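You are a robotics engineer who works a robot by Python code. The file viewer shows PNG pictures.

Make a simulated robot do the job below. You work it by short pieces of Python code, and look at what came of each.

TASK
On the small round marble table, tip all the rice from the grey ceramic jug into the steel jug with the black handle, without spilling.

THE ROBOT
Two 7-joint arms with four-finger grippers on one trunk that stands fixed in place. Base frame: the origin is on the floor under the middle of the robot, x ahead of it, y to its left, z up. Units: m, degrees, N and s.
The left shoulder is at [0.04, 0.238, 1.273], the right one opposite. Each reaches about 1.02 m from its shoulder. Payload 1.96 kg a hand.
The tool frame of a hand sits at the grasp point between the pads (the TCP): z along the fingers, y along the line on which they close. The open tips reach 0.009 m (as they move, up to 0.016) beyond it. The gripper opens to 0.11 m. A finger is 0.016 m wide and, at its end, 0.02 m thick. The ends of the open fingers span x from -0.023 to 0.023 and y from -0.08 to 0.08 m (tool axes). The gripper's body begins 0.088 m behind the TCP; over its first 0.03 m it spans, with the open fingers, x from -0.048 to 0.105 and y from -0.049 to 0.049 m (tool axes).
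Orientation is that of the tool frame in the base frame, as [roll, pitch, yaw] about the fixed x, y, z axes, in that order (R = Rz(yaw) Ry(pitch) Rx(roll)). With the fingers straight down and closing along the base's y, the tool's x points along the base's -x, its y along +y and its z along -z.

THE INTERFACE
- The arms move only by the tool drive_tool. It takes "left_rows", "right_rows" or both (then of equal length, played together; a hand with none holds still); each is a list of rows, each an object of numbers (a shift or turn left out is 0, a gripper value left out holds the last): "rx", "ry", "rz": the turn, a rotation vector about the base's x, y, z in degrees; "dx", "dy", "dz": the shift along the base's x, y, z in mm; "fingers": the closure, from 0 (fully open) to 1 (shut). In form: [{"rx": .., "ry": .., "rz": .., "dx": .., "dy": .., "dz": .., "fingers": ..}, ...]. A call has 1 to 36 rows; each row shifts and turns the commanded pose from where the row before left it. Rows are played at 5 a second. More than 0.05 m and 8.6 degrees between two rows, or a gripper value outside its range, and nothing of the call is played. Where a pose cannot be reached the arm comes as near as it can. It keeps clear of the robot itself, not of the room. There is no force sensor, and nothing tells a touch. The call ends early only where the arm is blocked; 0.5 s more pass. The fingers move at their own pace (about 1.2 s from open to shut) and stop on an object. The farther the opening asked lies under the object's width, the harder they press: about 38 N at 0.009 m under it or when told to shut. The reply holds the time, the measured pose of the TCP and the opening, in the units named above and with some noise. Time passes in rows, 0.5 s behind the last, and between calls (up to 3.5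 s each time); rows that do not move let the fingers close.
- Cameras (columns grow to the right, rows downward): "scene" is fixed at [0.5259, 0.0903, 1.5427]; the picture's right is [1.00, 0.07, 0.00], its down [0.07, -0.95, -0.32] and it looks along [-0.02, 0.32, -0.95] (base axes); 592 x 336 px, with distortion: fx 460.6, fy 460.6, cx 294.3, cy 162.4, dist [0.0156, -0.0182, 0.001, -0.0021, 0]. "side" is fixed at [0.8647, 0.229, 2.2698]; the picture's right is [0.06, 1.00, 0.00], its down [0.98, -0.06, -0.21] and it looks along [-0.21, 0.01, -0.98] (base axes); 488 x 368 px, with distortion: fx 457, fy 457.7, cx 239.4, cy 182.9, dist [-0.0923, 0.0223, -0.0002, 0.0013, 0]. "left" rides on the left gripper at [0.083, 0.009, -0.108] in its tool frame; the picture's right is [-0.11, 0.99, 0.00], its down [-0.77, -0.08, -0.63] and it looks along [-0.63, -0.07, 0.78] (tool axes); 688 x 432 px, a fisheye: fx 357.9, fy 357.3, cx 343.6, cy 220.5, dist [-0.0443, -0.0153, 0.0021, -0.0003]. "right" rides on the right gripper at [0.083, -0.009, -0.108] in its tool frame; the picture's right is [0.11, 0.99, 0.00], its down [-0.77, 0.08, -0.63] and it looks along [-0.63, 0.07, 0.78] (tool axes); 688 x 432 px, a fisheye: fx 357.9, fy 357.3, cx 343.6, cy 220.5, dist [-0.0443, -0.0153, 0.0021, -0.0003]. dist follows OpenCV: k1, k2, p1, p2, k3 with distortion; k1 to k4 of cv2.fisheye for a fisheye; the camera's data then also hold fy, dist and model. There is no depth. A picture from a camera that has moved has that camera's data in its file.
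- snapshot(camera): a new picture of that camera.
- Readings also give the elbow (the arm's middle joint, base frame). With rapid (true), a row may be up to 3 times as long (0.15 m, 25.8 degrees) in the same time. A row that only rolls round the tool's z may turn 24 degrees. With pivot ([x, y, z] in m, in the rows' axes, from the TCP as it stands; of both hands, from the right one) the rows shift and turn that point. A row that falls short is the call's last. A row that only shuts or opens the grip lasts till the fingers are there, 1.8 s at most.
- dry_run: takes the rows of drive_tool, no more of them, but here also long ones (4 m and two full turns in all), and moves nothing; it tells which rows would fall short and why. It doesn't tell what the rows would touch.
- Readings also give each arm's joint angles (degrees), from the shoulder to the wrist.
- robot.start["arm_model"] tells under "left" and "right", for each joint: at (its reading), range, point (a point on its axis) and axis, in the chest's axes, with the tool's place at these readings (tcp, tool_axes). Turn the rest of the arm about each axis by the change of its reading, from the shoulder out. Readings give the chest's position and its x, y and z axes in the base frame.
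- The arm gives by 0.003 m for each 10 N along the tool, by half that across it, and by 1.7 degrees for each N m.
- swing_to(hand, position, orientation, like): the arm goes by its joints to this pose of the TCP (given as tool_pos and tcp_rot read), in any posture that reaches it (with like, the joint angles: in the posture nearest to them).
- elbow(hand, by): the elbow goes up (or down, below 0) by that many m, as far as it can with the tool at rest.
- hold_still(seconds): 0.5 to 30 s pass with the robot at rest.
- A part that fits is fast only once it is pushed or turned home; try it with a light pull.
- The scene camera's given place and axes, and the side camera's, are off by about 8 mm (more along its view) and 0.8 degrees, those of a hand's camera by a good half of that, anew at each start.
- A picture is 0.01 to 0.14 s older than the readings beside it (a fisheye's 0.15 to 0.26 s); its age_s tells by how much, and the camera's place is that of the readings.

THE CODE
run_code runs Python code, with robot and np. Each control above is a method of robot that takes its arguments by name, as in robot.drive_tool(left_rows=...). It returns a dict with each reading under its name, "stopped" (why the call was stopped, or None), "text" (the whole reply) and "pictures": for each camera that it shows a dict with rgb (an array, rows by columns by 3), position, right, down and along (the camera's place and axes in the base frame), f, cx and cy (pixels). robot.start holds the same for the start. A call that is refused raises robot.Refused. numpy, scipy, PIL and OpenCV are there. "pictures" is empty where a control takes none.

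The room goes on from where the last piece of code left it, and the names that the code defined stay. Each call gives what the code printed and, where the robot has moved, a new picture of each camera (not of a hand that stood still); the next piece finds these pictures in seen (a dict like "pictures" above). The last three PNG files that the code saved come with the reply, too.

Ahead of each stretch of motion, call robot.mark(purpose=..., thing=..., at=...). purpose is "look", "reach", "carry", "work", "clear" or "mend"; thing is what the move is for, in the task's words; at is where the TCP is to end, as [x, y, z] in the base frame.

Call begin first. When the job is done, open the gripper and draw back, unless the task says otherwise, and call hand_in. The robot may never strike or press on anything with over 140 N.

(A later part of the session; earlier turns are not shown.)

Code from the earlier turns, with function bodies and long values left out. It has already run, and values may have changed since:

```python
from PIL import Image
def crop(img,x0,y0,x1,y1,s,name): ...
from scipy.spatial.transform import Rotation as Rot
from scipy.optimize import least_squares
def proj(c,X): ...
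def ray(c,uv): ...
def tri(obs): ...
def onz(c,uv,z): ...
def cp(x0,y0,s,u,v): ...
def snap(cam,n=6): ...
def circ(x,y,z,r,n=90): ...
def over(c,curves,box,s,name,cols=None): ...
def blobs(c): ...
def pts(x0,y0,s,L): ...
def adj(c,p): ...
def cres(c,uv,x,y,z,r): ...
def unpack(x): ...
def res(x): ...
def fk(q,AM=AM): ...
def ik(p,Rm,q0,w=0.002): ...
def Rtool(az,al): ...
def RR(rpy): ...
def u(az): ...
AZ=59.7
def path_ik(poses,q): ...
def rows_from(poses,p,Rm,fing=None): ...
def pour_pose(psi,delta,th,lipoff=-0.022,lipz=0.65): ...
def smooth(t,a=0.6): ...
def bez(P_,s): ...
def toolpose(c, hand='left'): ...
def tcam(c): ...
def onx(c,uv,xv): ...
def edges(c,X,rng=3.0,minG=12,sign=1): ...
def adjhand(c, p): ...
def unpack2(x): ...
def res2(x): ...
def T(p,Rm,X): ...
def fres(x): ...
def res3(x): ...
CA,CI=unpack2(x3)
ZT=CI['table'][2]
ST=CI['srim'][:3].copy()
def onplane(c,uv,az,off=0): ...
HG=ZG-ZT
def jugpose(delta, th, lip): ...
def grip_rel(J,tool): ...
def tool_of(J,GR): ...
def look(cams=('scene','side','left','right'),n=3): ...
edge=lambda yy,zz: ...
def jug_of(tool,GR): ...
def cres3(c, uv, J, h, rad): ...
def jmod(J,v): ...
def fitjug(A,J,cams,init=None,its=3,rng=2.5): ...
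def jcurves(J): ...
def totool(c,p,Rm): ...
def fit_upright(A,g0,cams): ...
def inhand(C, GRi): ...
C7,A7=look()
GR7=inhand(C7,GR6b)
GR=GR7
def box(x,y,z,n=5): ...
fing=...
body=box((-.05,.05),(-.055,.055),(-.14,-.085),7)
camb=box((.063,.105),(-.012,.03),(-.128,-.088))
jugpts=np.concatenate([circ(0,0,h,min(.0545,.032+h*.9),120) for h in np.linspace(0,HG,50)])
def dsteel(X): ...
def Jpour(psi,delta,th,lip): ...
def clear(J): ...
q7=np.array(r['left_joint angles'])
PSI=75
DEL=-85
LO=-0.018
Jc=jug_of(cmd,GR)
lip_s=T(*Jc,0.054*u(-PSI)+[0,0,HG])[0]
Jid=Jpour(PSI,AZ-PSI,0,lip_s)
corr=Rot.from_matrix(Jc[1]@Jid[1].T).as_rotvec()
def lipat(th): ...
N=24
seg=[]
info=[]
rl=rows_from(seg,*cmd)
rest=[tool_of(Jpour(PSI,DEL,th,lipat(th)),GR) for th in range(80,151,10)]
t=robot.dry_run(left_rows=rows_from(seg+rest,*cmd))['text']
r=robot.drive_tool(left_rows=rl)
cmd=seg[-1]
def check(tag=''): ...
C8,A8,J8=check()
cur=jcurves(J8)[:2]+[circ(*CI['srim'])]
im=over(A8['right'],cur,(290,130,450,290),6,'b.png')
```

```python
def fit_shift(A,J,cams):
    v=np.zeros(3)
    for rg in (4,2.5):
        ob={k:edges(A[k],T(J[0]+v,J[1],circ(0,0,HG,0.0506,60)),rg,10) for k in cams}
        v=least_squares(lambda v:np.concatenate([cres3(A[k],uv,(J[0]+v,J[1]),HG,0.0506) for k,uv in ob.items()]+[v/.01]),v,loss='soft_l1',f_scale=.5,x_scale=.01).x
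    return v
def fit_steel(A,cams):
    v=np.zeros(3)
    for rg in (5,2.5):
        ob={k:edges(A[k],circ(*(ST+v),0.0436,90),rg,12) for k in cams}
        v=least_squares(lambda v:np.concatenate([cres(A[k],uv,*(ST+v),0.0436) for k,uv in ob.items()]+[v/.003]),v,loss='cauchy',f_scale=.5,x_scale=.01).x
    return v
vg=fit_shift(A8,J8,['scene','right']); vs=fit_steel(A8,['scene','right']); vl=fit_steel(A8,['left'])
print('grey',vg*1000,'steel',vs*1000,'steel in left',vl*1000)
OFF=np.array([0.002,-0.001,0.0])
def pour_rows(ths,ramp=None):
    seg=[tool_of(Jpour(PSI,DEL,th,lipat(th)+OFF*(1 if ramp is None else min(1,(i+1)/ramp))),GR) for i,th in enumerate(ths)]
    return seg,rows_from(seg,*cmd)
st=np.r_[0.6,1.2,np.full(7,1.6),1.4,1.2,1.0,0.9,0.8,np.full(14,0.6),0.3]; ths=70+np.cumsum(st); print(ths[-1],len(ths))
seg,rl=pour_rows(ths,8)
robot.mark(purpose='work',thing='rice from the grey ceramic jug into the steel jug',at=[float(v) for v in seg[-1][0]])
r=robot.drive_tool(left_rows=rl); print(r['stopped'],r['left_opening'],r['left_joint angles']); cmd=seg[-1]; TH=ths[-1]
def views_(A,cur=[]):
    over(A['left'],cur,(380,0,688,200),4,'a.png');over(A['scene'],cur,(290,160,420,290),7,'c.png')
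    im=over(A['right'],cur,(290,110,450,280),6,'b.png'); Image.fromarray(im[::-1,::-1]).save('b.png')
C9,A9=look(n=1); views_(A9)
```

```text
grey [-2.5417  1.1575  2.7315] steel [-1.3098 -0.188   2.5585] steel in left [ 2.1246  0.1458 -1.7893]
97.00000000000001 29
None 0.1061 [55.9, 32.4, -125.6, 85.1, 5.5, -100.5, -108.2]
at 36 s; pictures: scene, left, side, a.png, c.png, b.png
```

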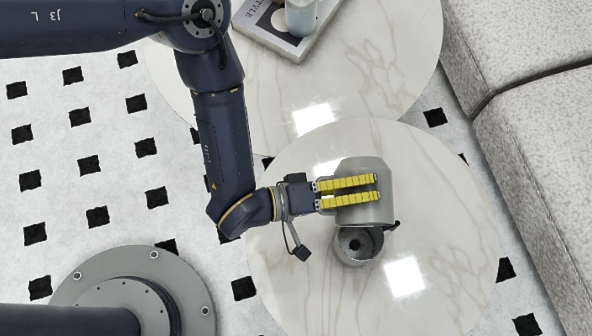

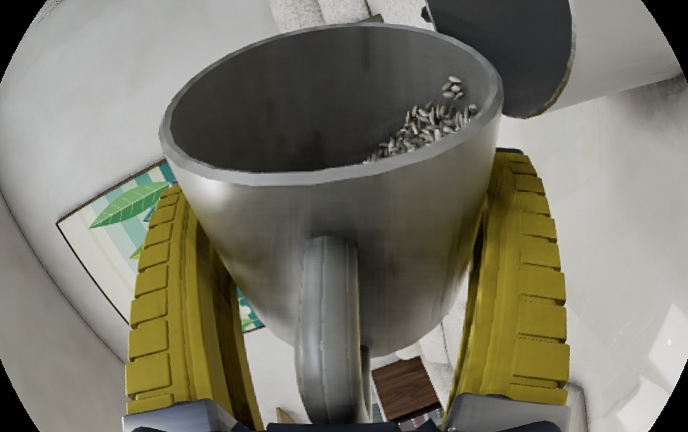

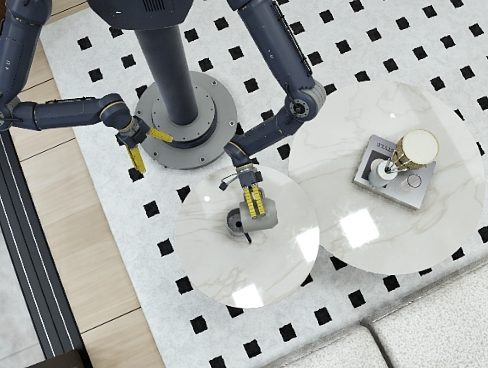

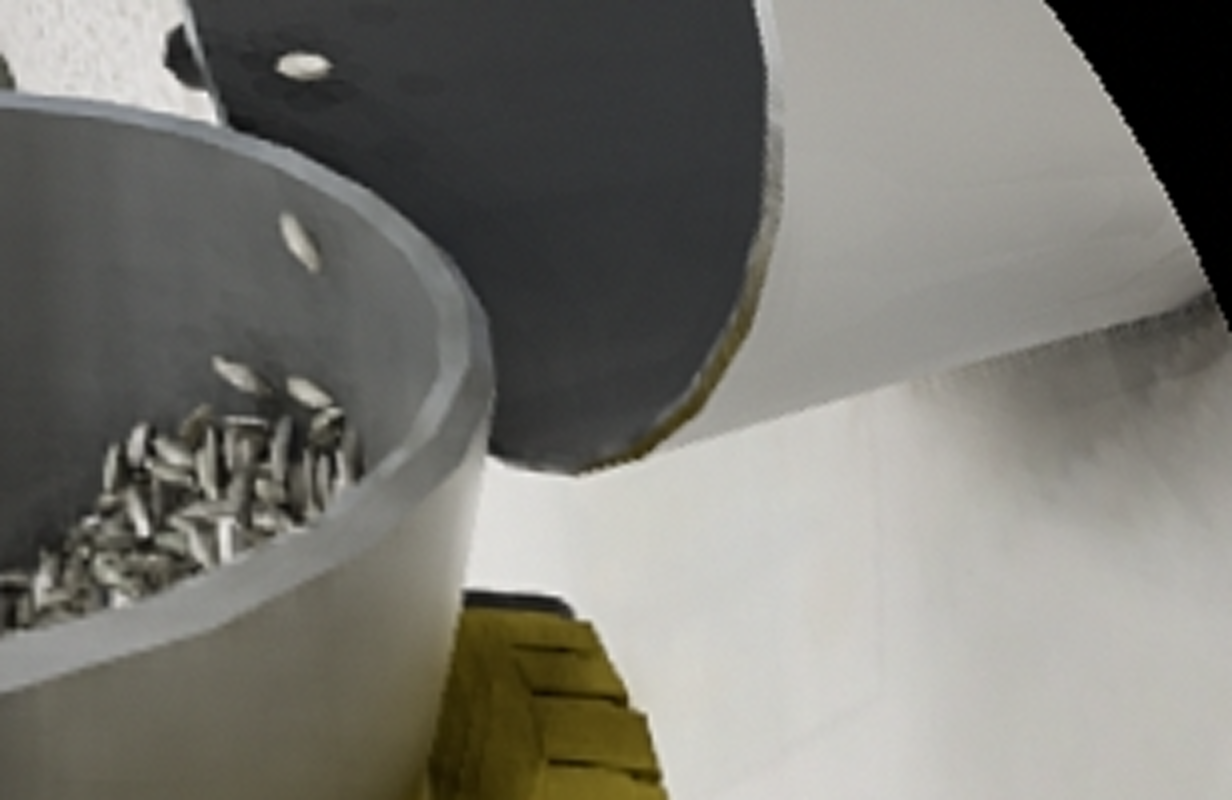

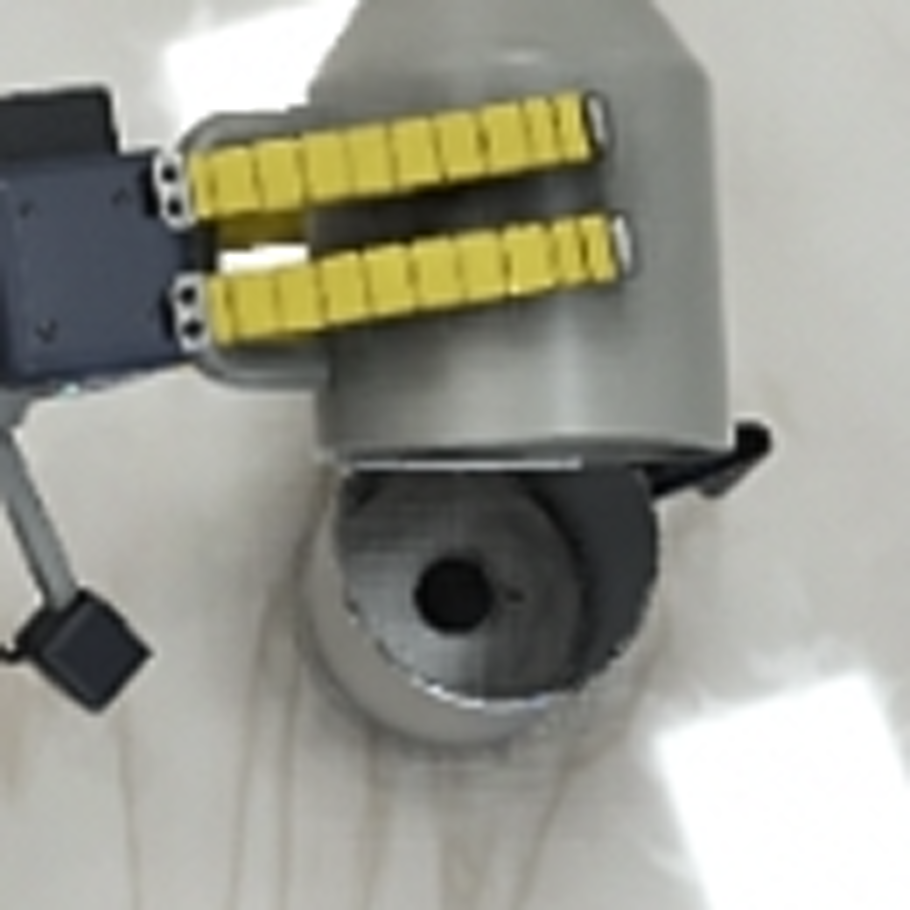

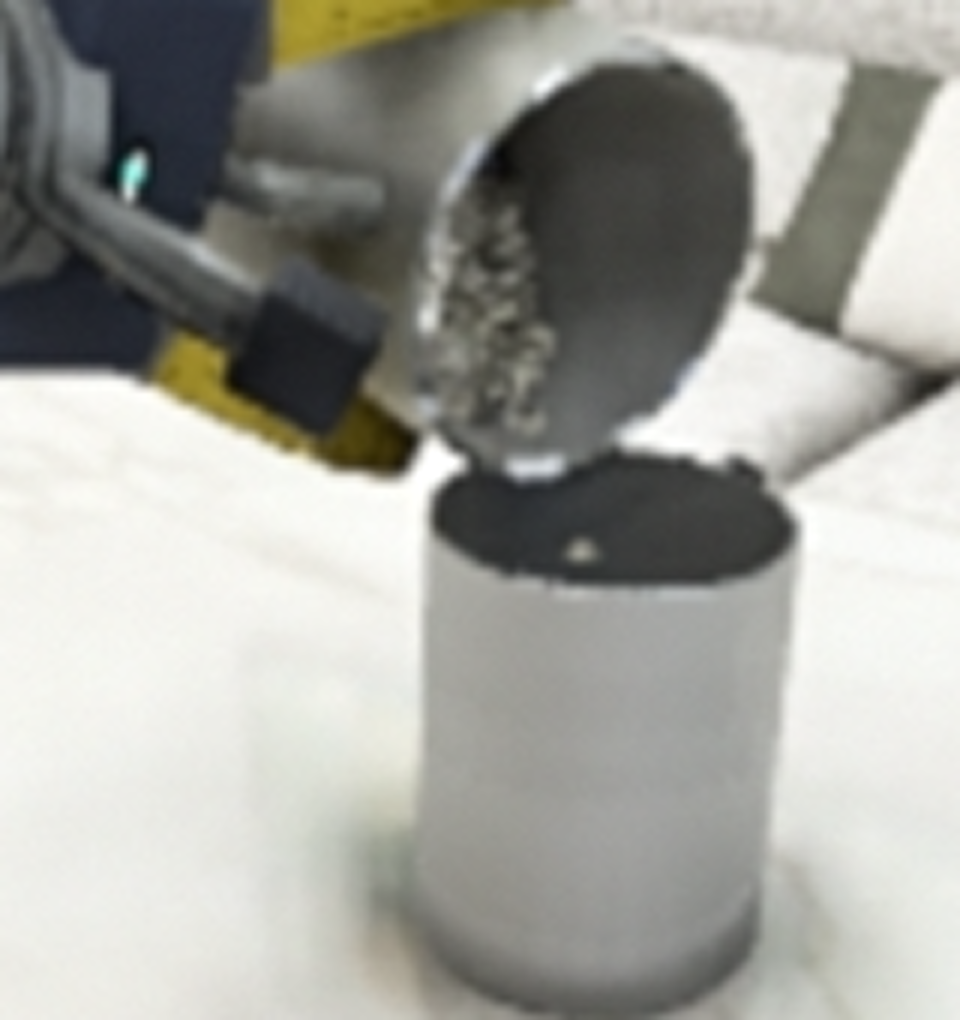

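```python
ths=TH+np.cumsum(np.full(28,0.3)); seg,rl=pour_rows(ths)
robot.mark(purpose='work',thing='rice from the grey ceramic jug into the steel jug',at=[float(v) for v in seg[-1][0]])
r=robot.drive_tool(left_rows=rl); cmd=seg[-1]; TH=ths[-1]; print(TH,r['stopped'],r['left_opening'],r['left_joint angles'])
C9,A9=look(n=1); views_(A9)
```

```text
105.4 None 0.1061 [55.8, 30.7, -125.3, 85.0, 9.2, -105.3, -115.2]
at 42 s; pictures: scene, left, side, a.png, c.png, b.png
```

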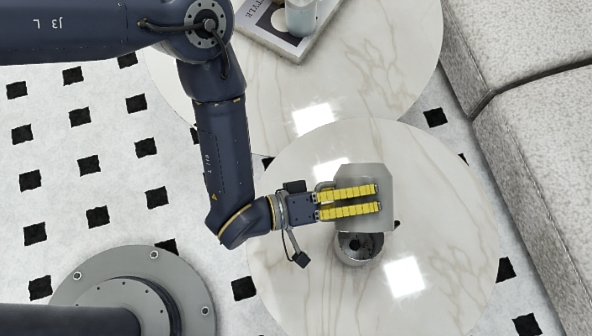

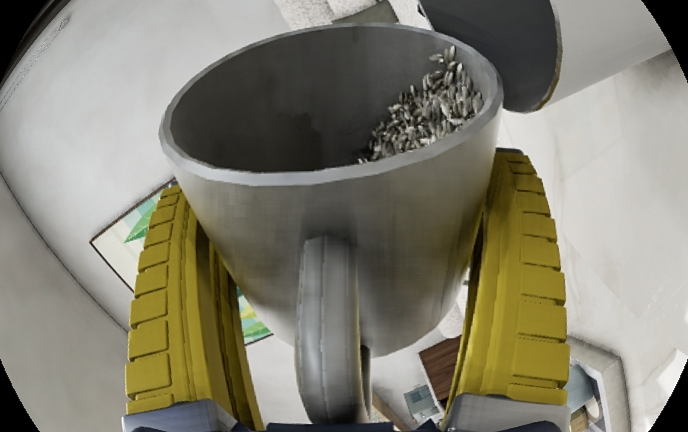

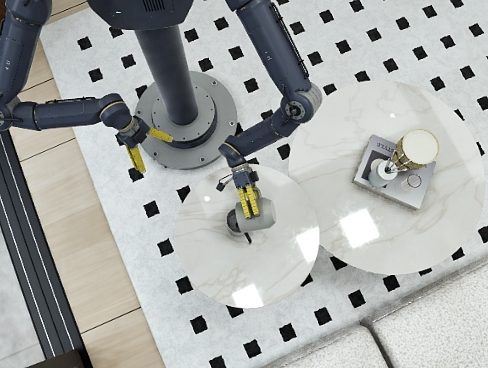

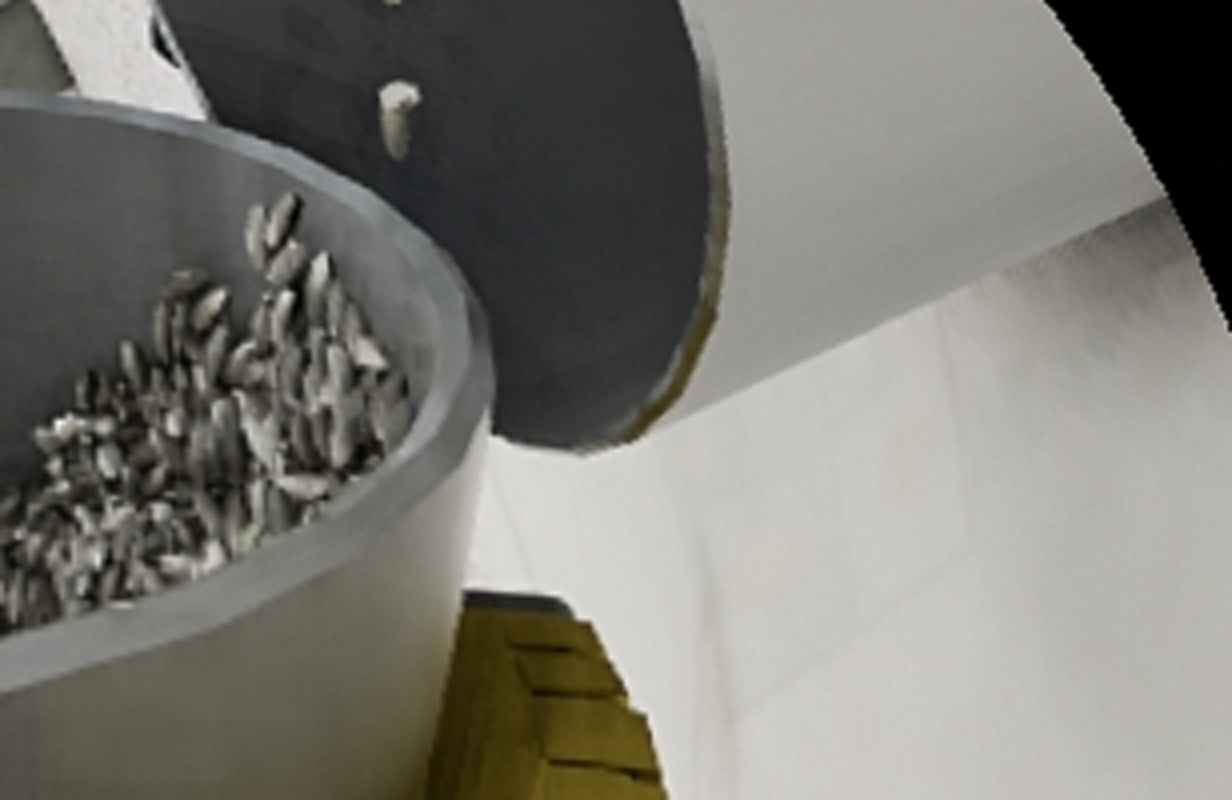

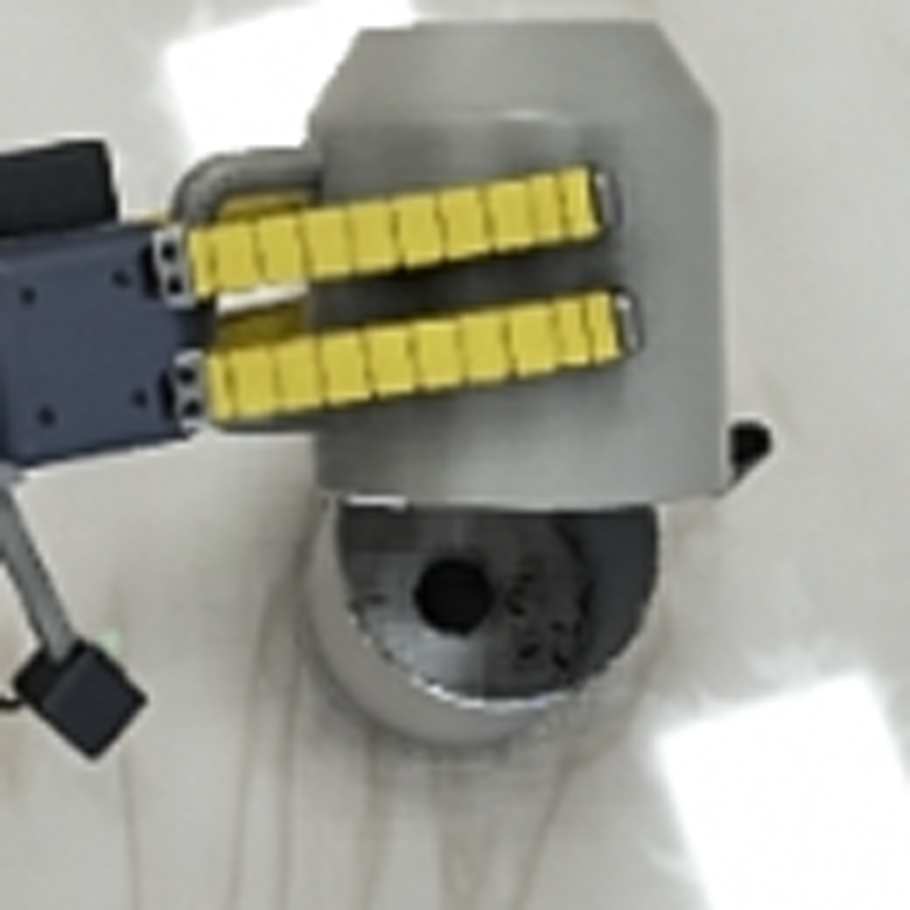

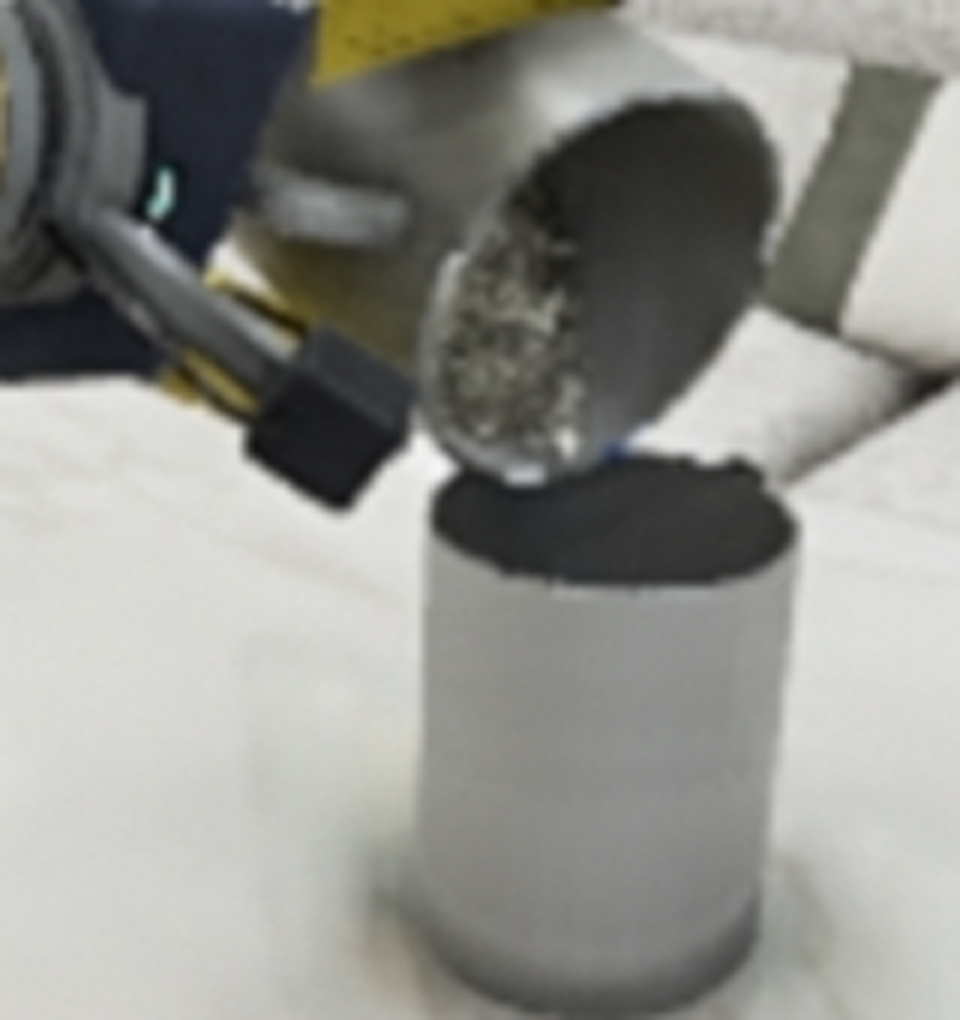

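```python
ths=TH+np.cumsum(np.full(30,0.2)); seg,rl=pour_rows(ths)
robot.mark(purpose='work',thing='rice from the grey ceramic jug into the steel jug',at=[float(v) for v in seg[-1][0]])
r=robot.drive_tool(left_rows=rl); cmd=seg[-1]; TH=ths[-1]; print(TH,r['stopped'],r['left_opening'],r['left_joint angles'])
C9,A9=look(n=1); views_(A9)
```

```text
111.4 None 0.1061 [55.5, 29.4, -125.1, 84.5, 11.4, -108.5, -119.9]
at 49 s; pictures: scene, left, side, a.png, c.png, b.png
```

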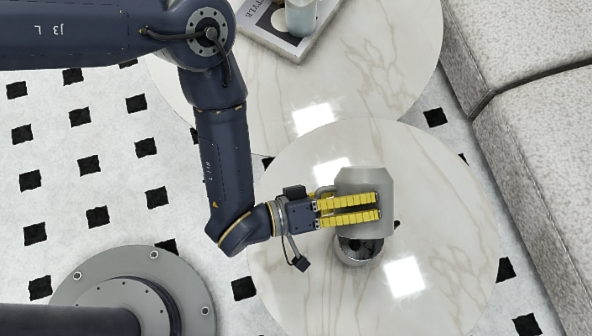

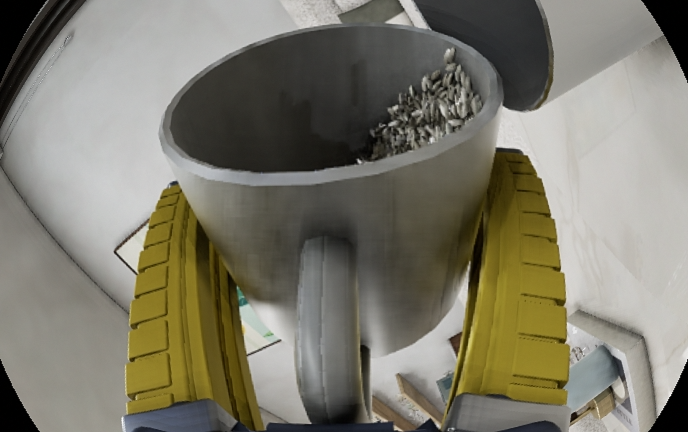

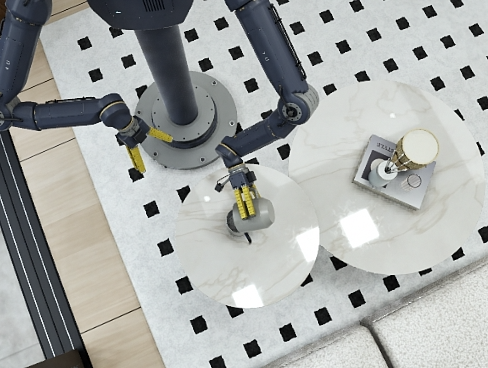

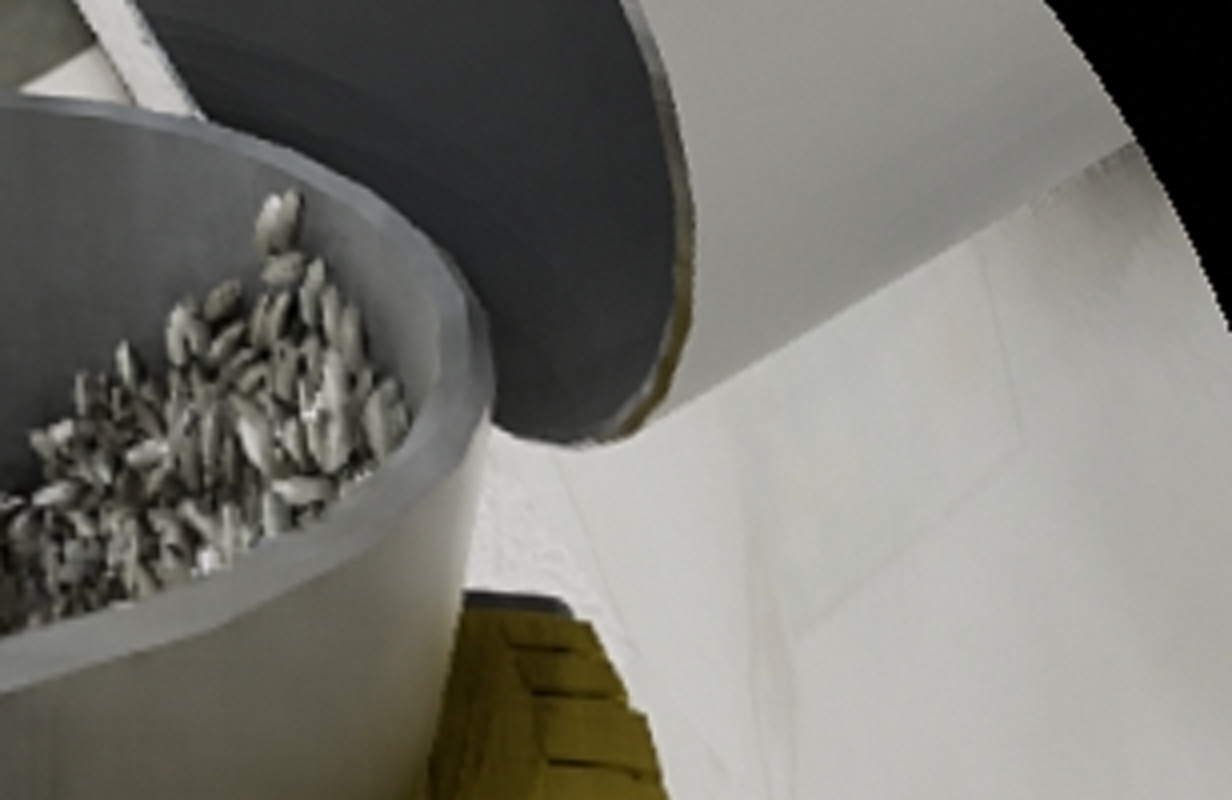

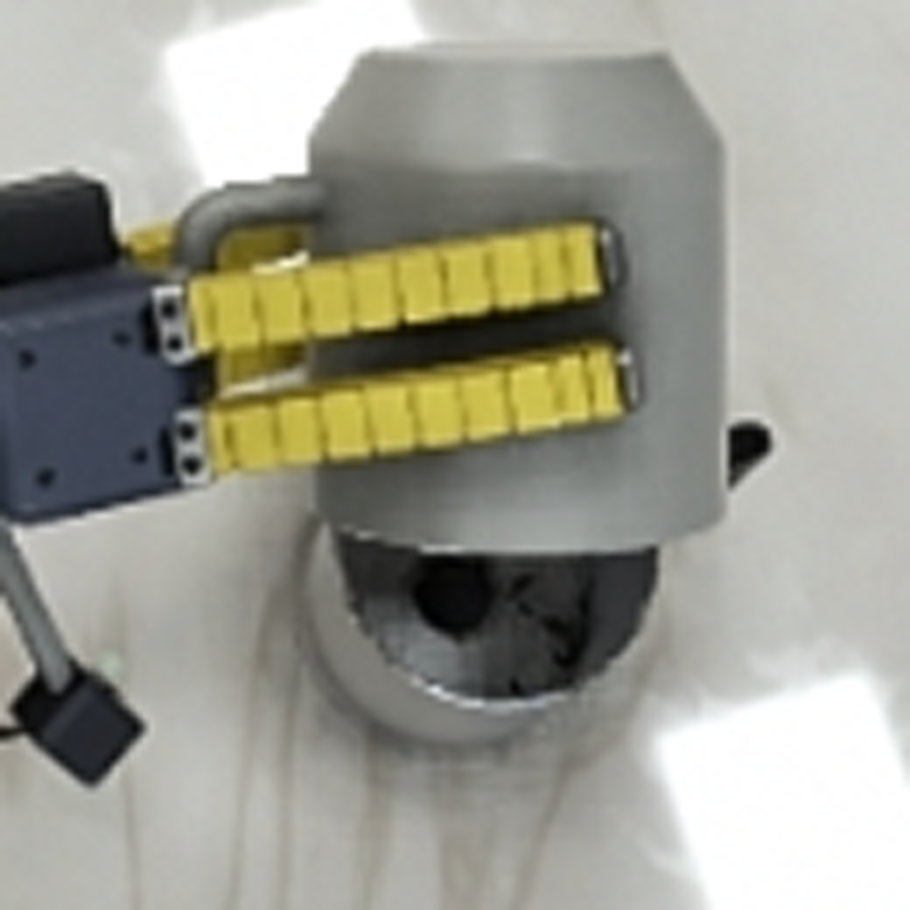

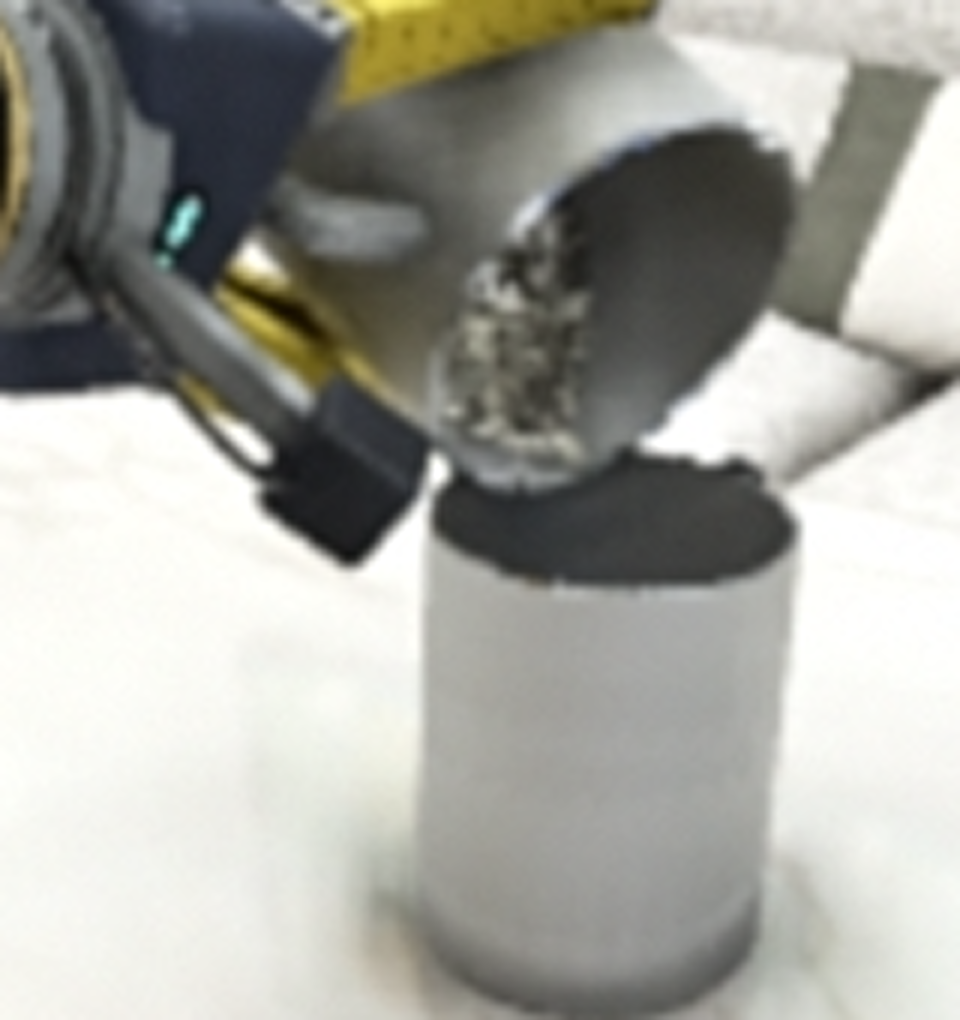

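```python
C9,A9,J9=check(); inhand(C9,GR)
def oncyl(c,uv,J,rad=0.049):
    o=J[1].T@(c['position']-J[0]); D=ray(c,uv)@J[1]; out=[]
    for d in D:
        a=d[:2]@d[:2]; b=o[:2]@d[:2]; cc=o[:2]@o[:2]-rad**2; t=(-b+np.sqrt(b*b-a*cc))/a; X=o+t*d
        an=np.degrees(np.arctan2(X[1],X[0]))+PSI
        out.append((an,X[2],rad*np.sin(np.radians(an)),rad*(1-np.cos(np.radians(an)))))
    return np.array(out)
print('angle from bottom line, h, lateral, depth')
print(oncyl(A9['left'],np.array([(450,50),(424,78),(400,95),(388,112),(372,130),(360,160),(470,85),(482,105)]),J9))
vl=fit_steel(A9,['left']); vr=fit_steel(A9,['right','scene']); vg=fit_shift(A9,J9,['right']); print(vl*1000,vr*1000,vg*1000)
lip=T(*J9,0.054*u(-PSI)+[0,0,HG])[0]
for v in (vl,vr-vg): e=lip-ST-v; print('lip fwd,left,up',e@u(DEL),e@u(DEL+90),e[2])
cur=jcurves(J9)[:2]+[circ(*CI['srim'])]
over(A9['left'],cur,(330,0,630,200),4,'a.png')
im=over(A9['right'],cur,(300,160,410,270),9,'b.png'); Image.fromarray(im[::-1,::-1]).save('b.png')
```

```text
tcp err mm [-1.1229  0.3527  0.9791] deg [0.1575 0.2413 0.309 ]
tilt 111.57832930105778 clear [ 11.3884  15.3224  62.1252 116.9707]
in hand: centre(h=.06) [ 0.0001 -0.0014  0.0147] rim [ 0.0603 -0.0005  0.0057] axis [ 0.9888  0.0153 -0.1482] 89 0.46
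angle from bottom line, h, lateral, depth
code33:6: RuntimeWarning: invalid value encountered in sqrt
  a=d[:2]@d[:2]; b=o[:2]@d[:2]; cc=o[:2]@o[:2]-rad**2; t=(-b+np.sqrt(b*b-a*cc))/a; X=o+t*d
[[  6.9434   0.1184   0.0059   0.0004]
 [ 24.1405   0.1007   0.02     0.0043]
 [ 39.1863   0.0884   0.031    0.011 ]
 [ 46.8845   0.0776   0.0358   0.0155]
 [ 57.3167   0.0656   0.0412   0.0225]
 [ 66.5039   0.0457   0.0449   0.0295]
 [-11.1883   0.1106  -0.0095   0.0009]
 [     nan      nan      nan      nan]]
[-1.2776 -3.2887  3.2327] [-1.733  -0.4641  2.6969] [-1.0254  3.004   0.6499]
lip fwd,left,up -0.0217461091886292 0.0022591699947886773 0.00045208829148243694
lip fwd,left,up -0.021974536273045273 0.001706958701739055 0.0016377989456577494
at 49 s; pictures: a.png, b.png
```

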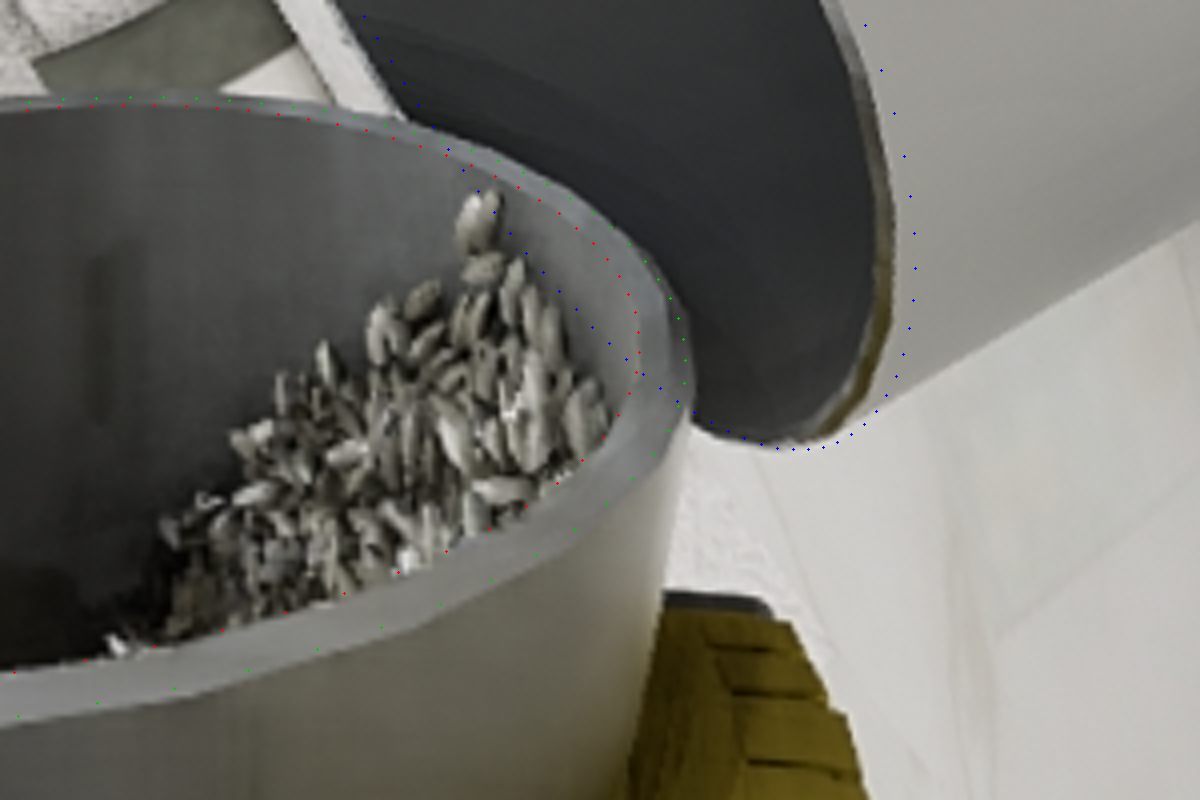

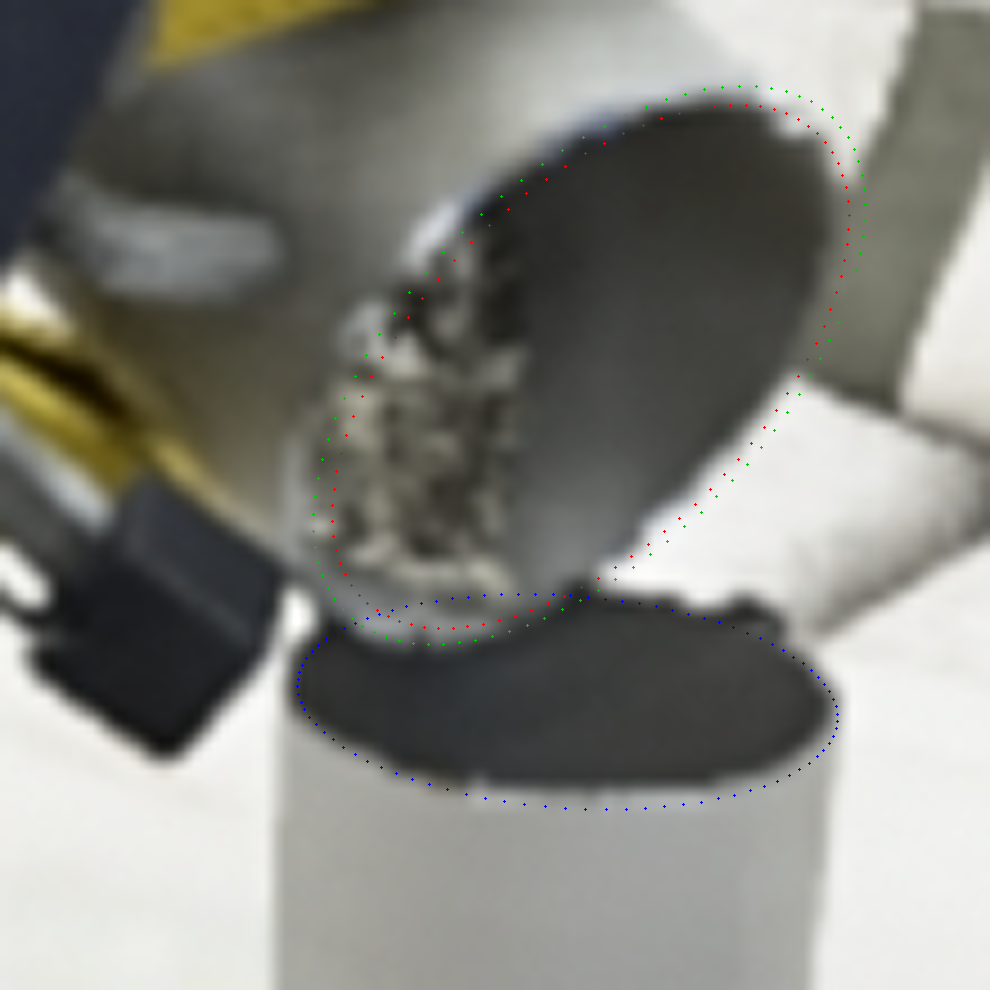

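```python
OFF0=OFF.copy(); OFF1=OFF0-0.0015*u(DEL+90)+0.001*u(DEL)
ths=TH+np.cumsum(np.full(36,0.14))
seg=[tool_of(Jpour(PSI,DEL,th,lipat(th)+OFF0+(OFF1-OFF0)*min(1,(i+1)/8)),GR) for i,th in enumerate(ths)]; rl=rows_from(seg,*cmd); OFF=OFF1
robot.mark(purpose='work',thing='rice from the grey ceramic jug into the steel jug',at=[float(v) for v in seg[-1][0]])
r=robot.drive_tool(left_rows=rl); cmd=seg[-1]; TH=ths[-1]; print(TH,r['stopped'],r['left_opening'],r['left_joint angles'])
C9,A9=look(n=1); views_(A9)
```

```text
116.44000000000001 None 0.1061 [55.7, 28.0, -125.7, 84.6, 14.2, -112.5, -122.7]
at 56 s; pictures: scene, left, side, a.png, c.png, b.png
```

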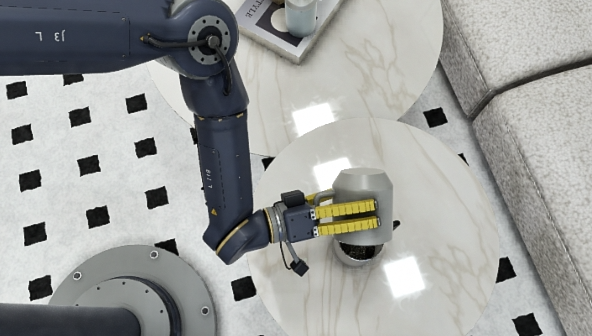

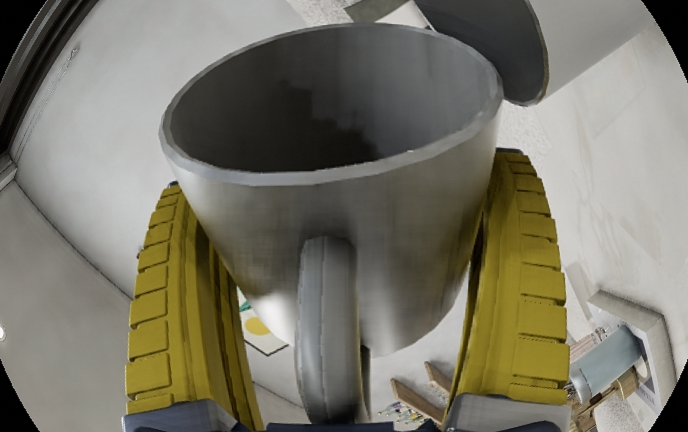

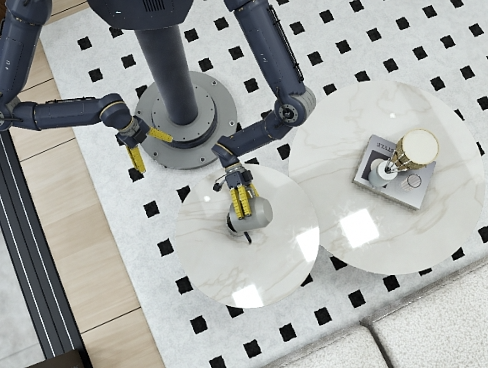

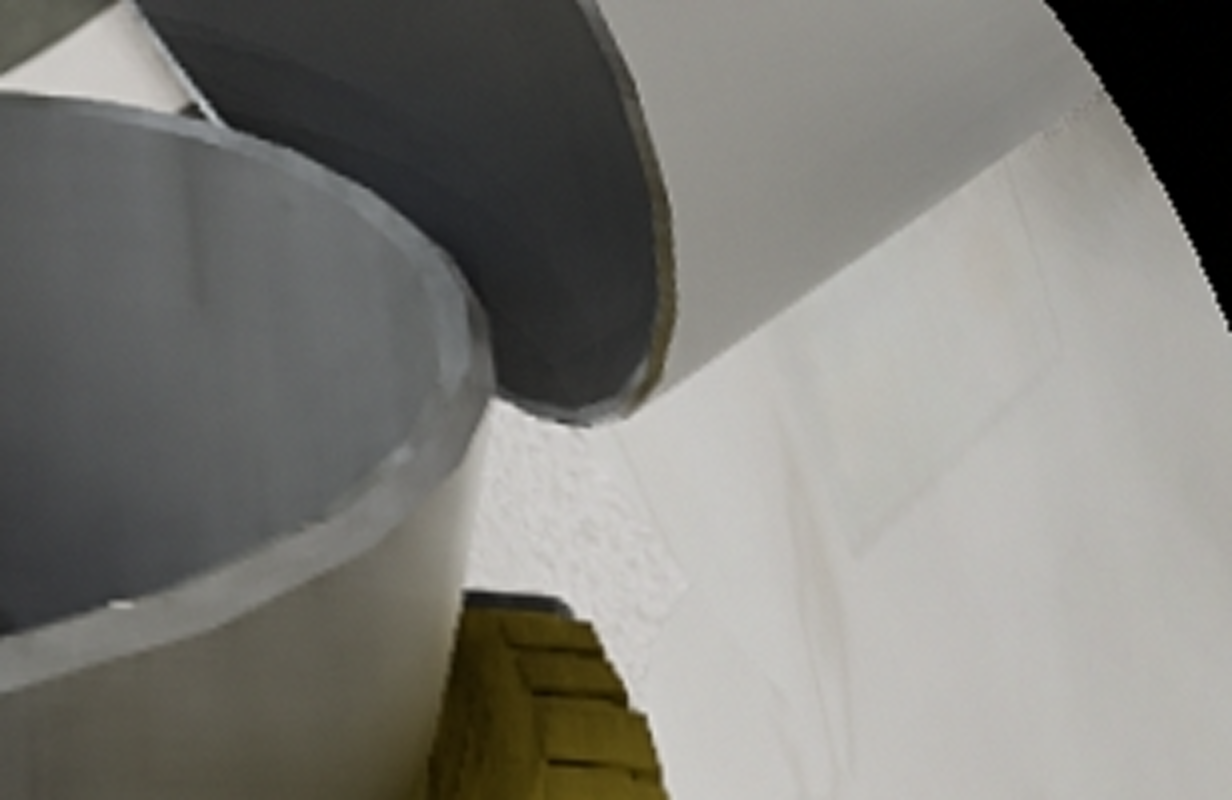

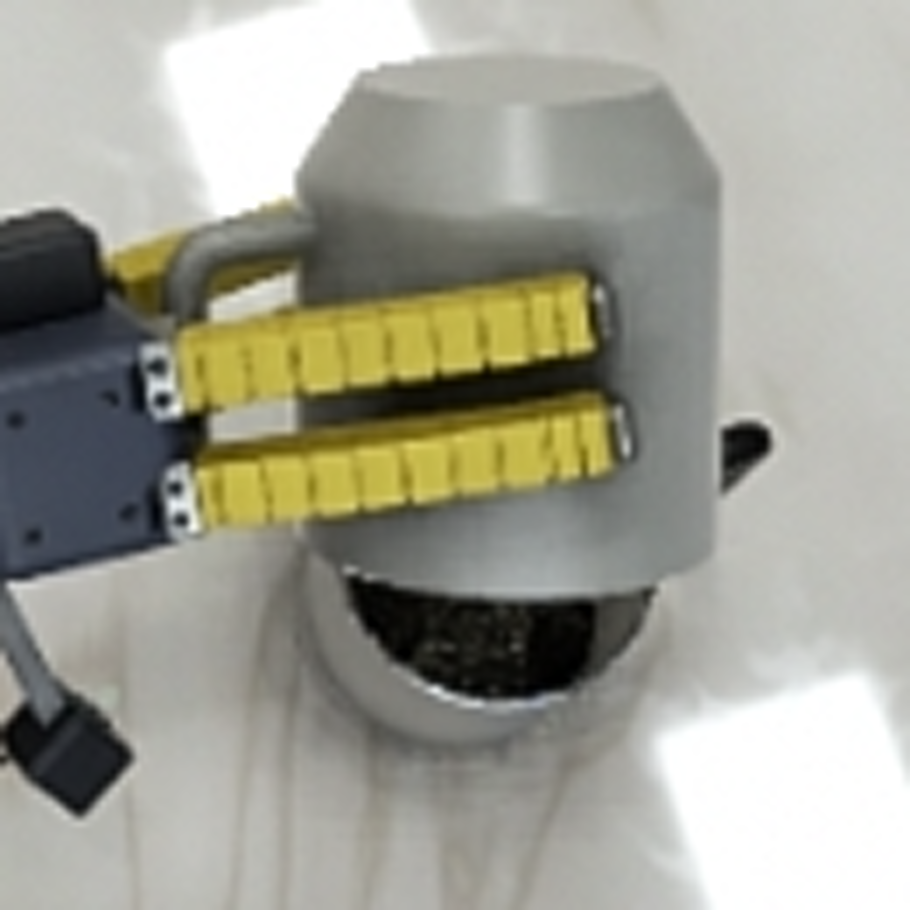

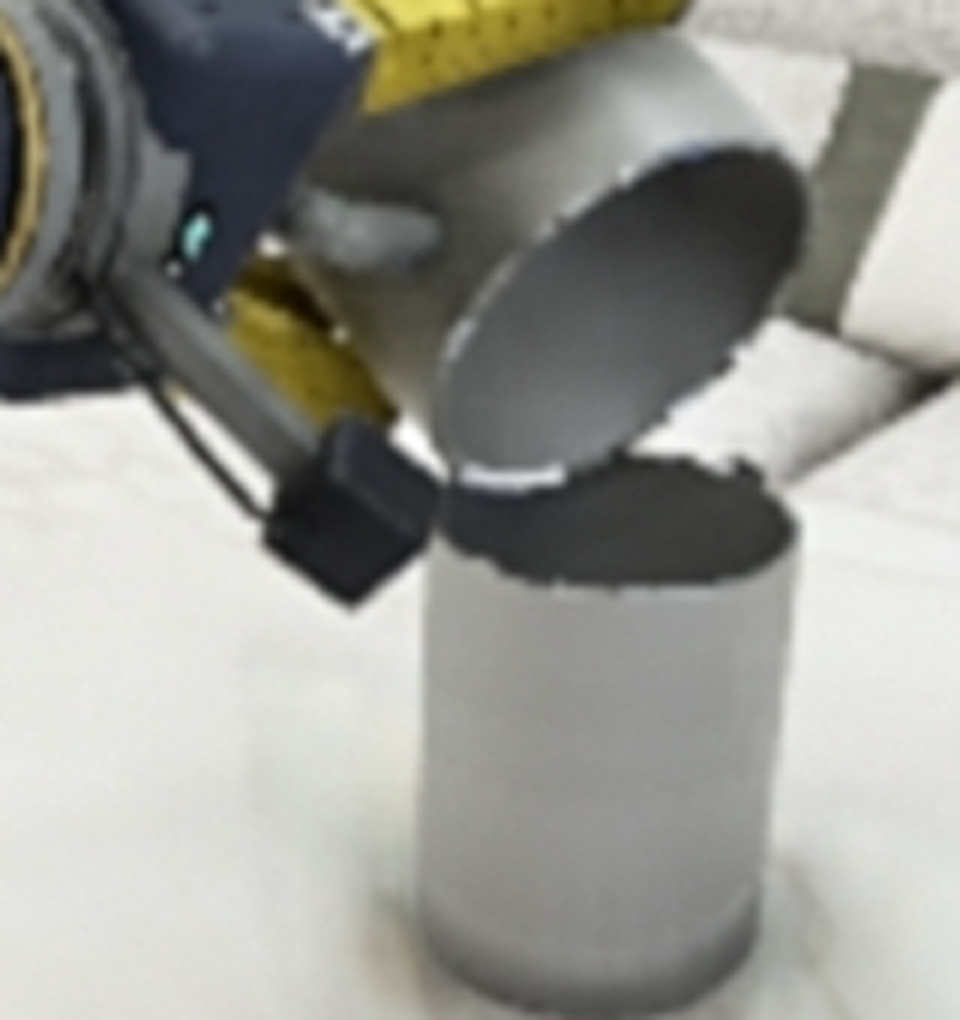

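```python
N=12; ths=[TH+(134-TH)*smooth(k/N,0.8) for k in range(1,N+1)]
seg,rl=pour_rows(ths); rl+=[{'dx':0.0}]*3
t=robot.dry_run(left_rows=rl)['text']; assert 'every row is in reach' in t, t
robot.mark(purpose='work',thing='rice from the grey ceramic jug into the steel jug',at=[float(v) for v in seg[-1][0]])
r=robot.drive_tool(left_rows=rl); cmd=seg[-1]; TH=ths[-1]; print(TH,r['stopped'],r['left_opening'],r['left_joint angles'])
C10,A10,J10=check(); GR10=inhand(C10,GR)
over(A10['left'],[],(0,0,688,432),2,'a.png');over(A10['scene'],[],(240,110,510,336),4,'c.png')
im=over(A10['right'],[],(200,20,520,290),4,'b.png'); Image.fromarray(im[::-1,::-1]).save('b.png')
```

```text
134.0 None 0.1065 [54.5, 23.5, -126.1, 80.5, 19.1, -120.4, -134.5]
tcp err mm [-1.2212  0.2329  1.4262] deg [-0.0413 -0.04    0.2255]
tilt 133.9552397570149 clear [ 13.1447  21.8902  59.7723 117.961 ]
in hand: centre(h=.06) [0.0005 0.0001 0.0146] rim [0.0606 0.0001 0.0053] axis [ 0.9883 -0.0008 -0.1523] 94 0.42
at 59 s; pictures: scene, left, side, a.png, c.png, b.png
```

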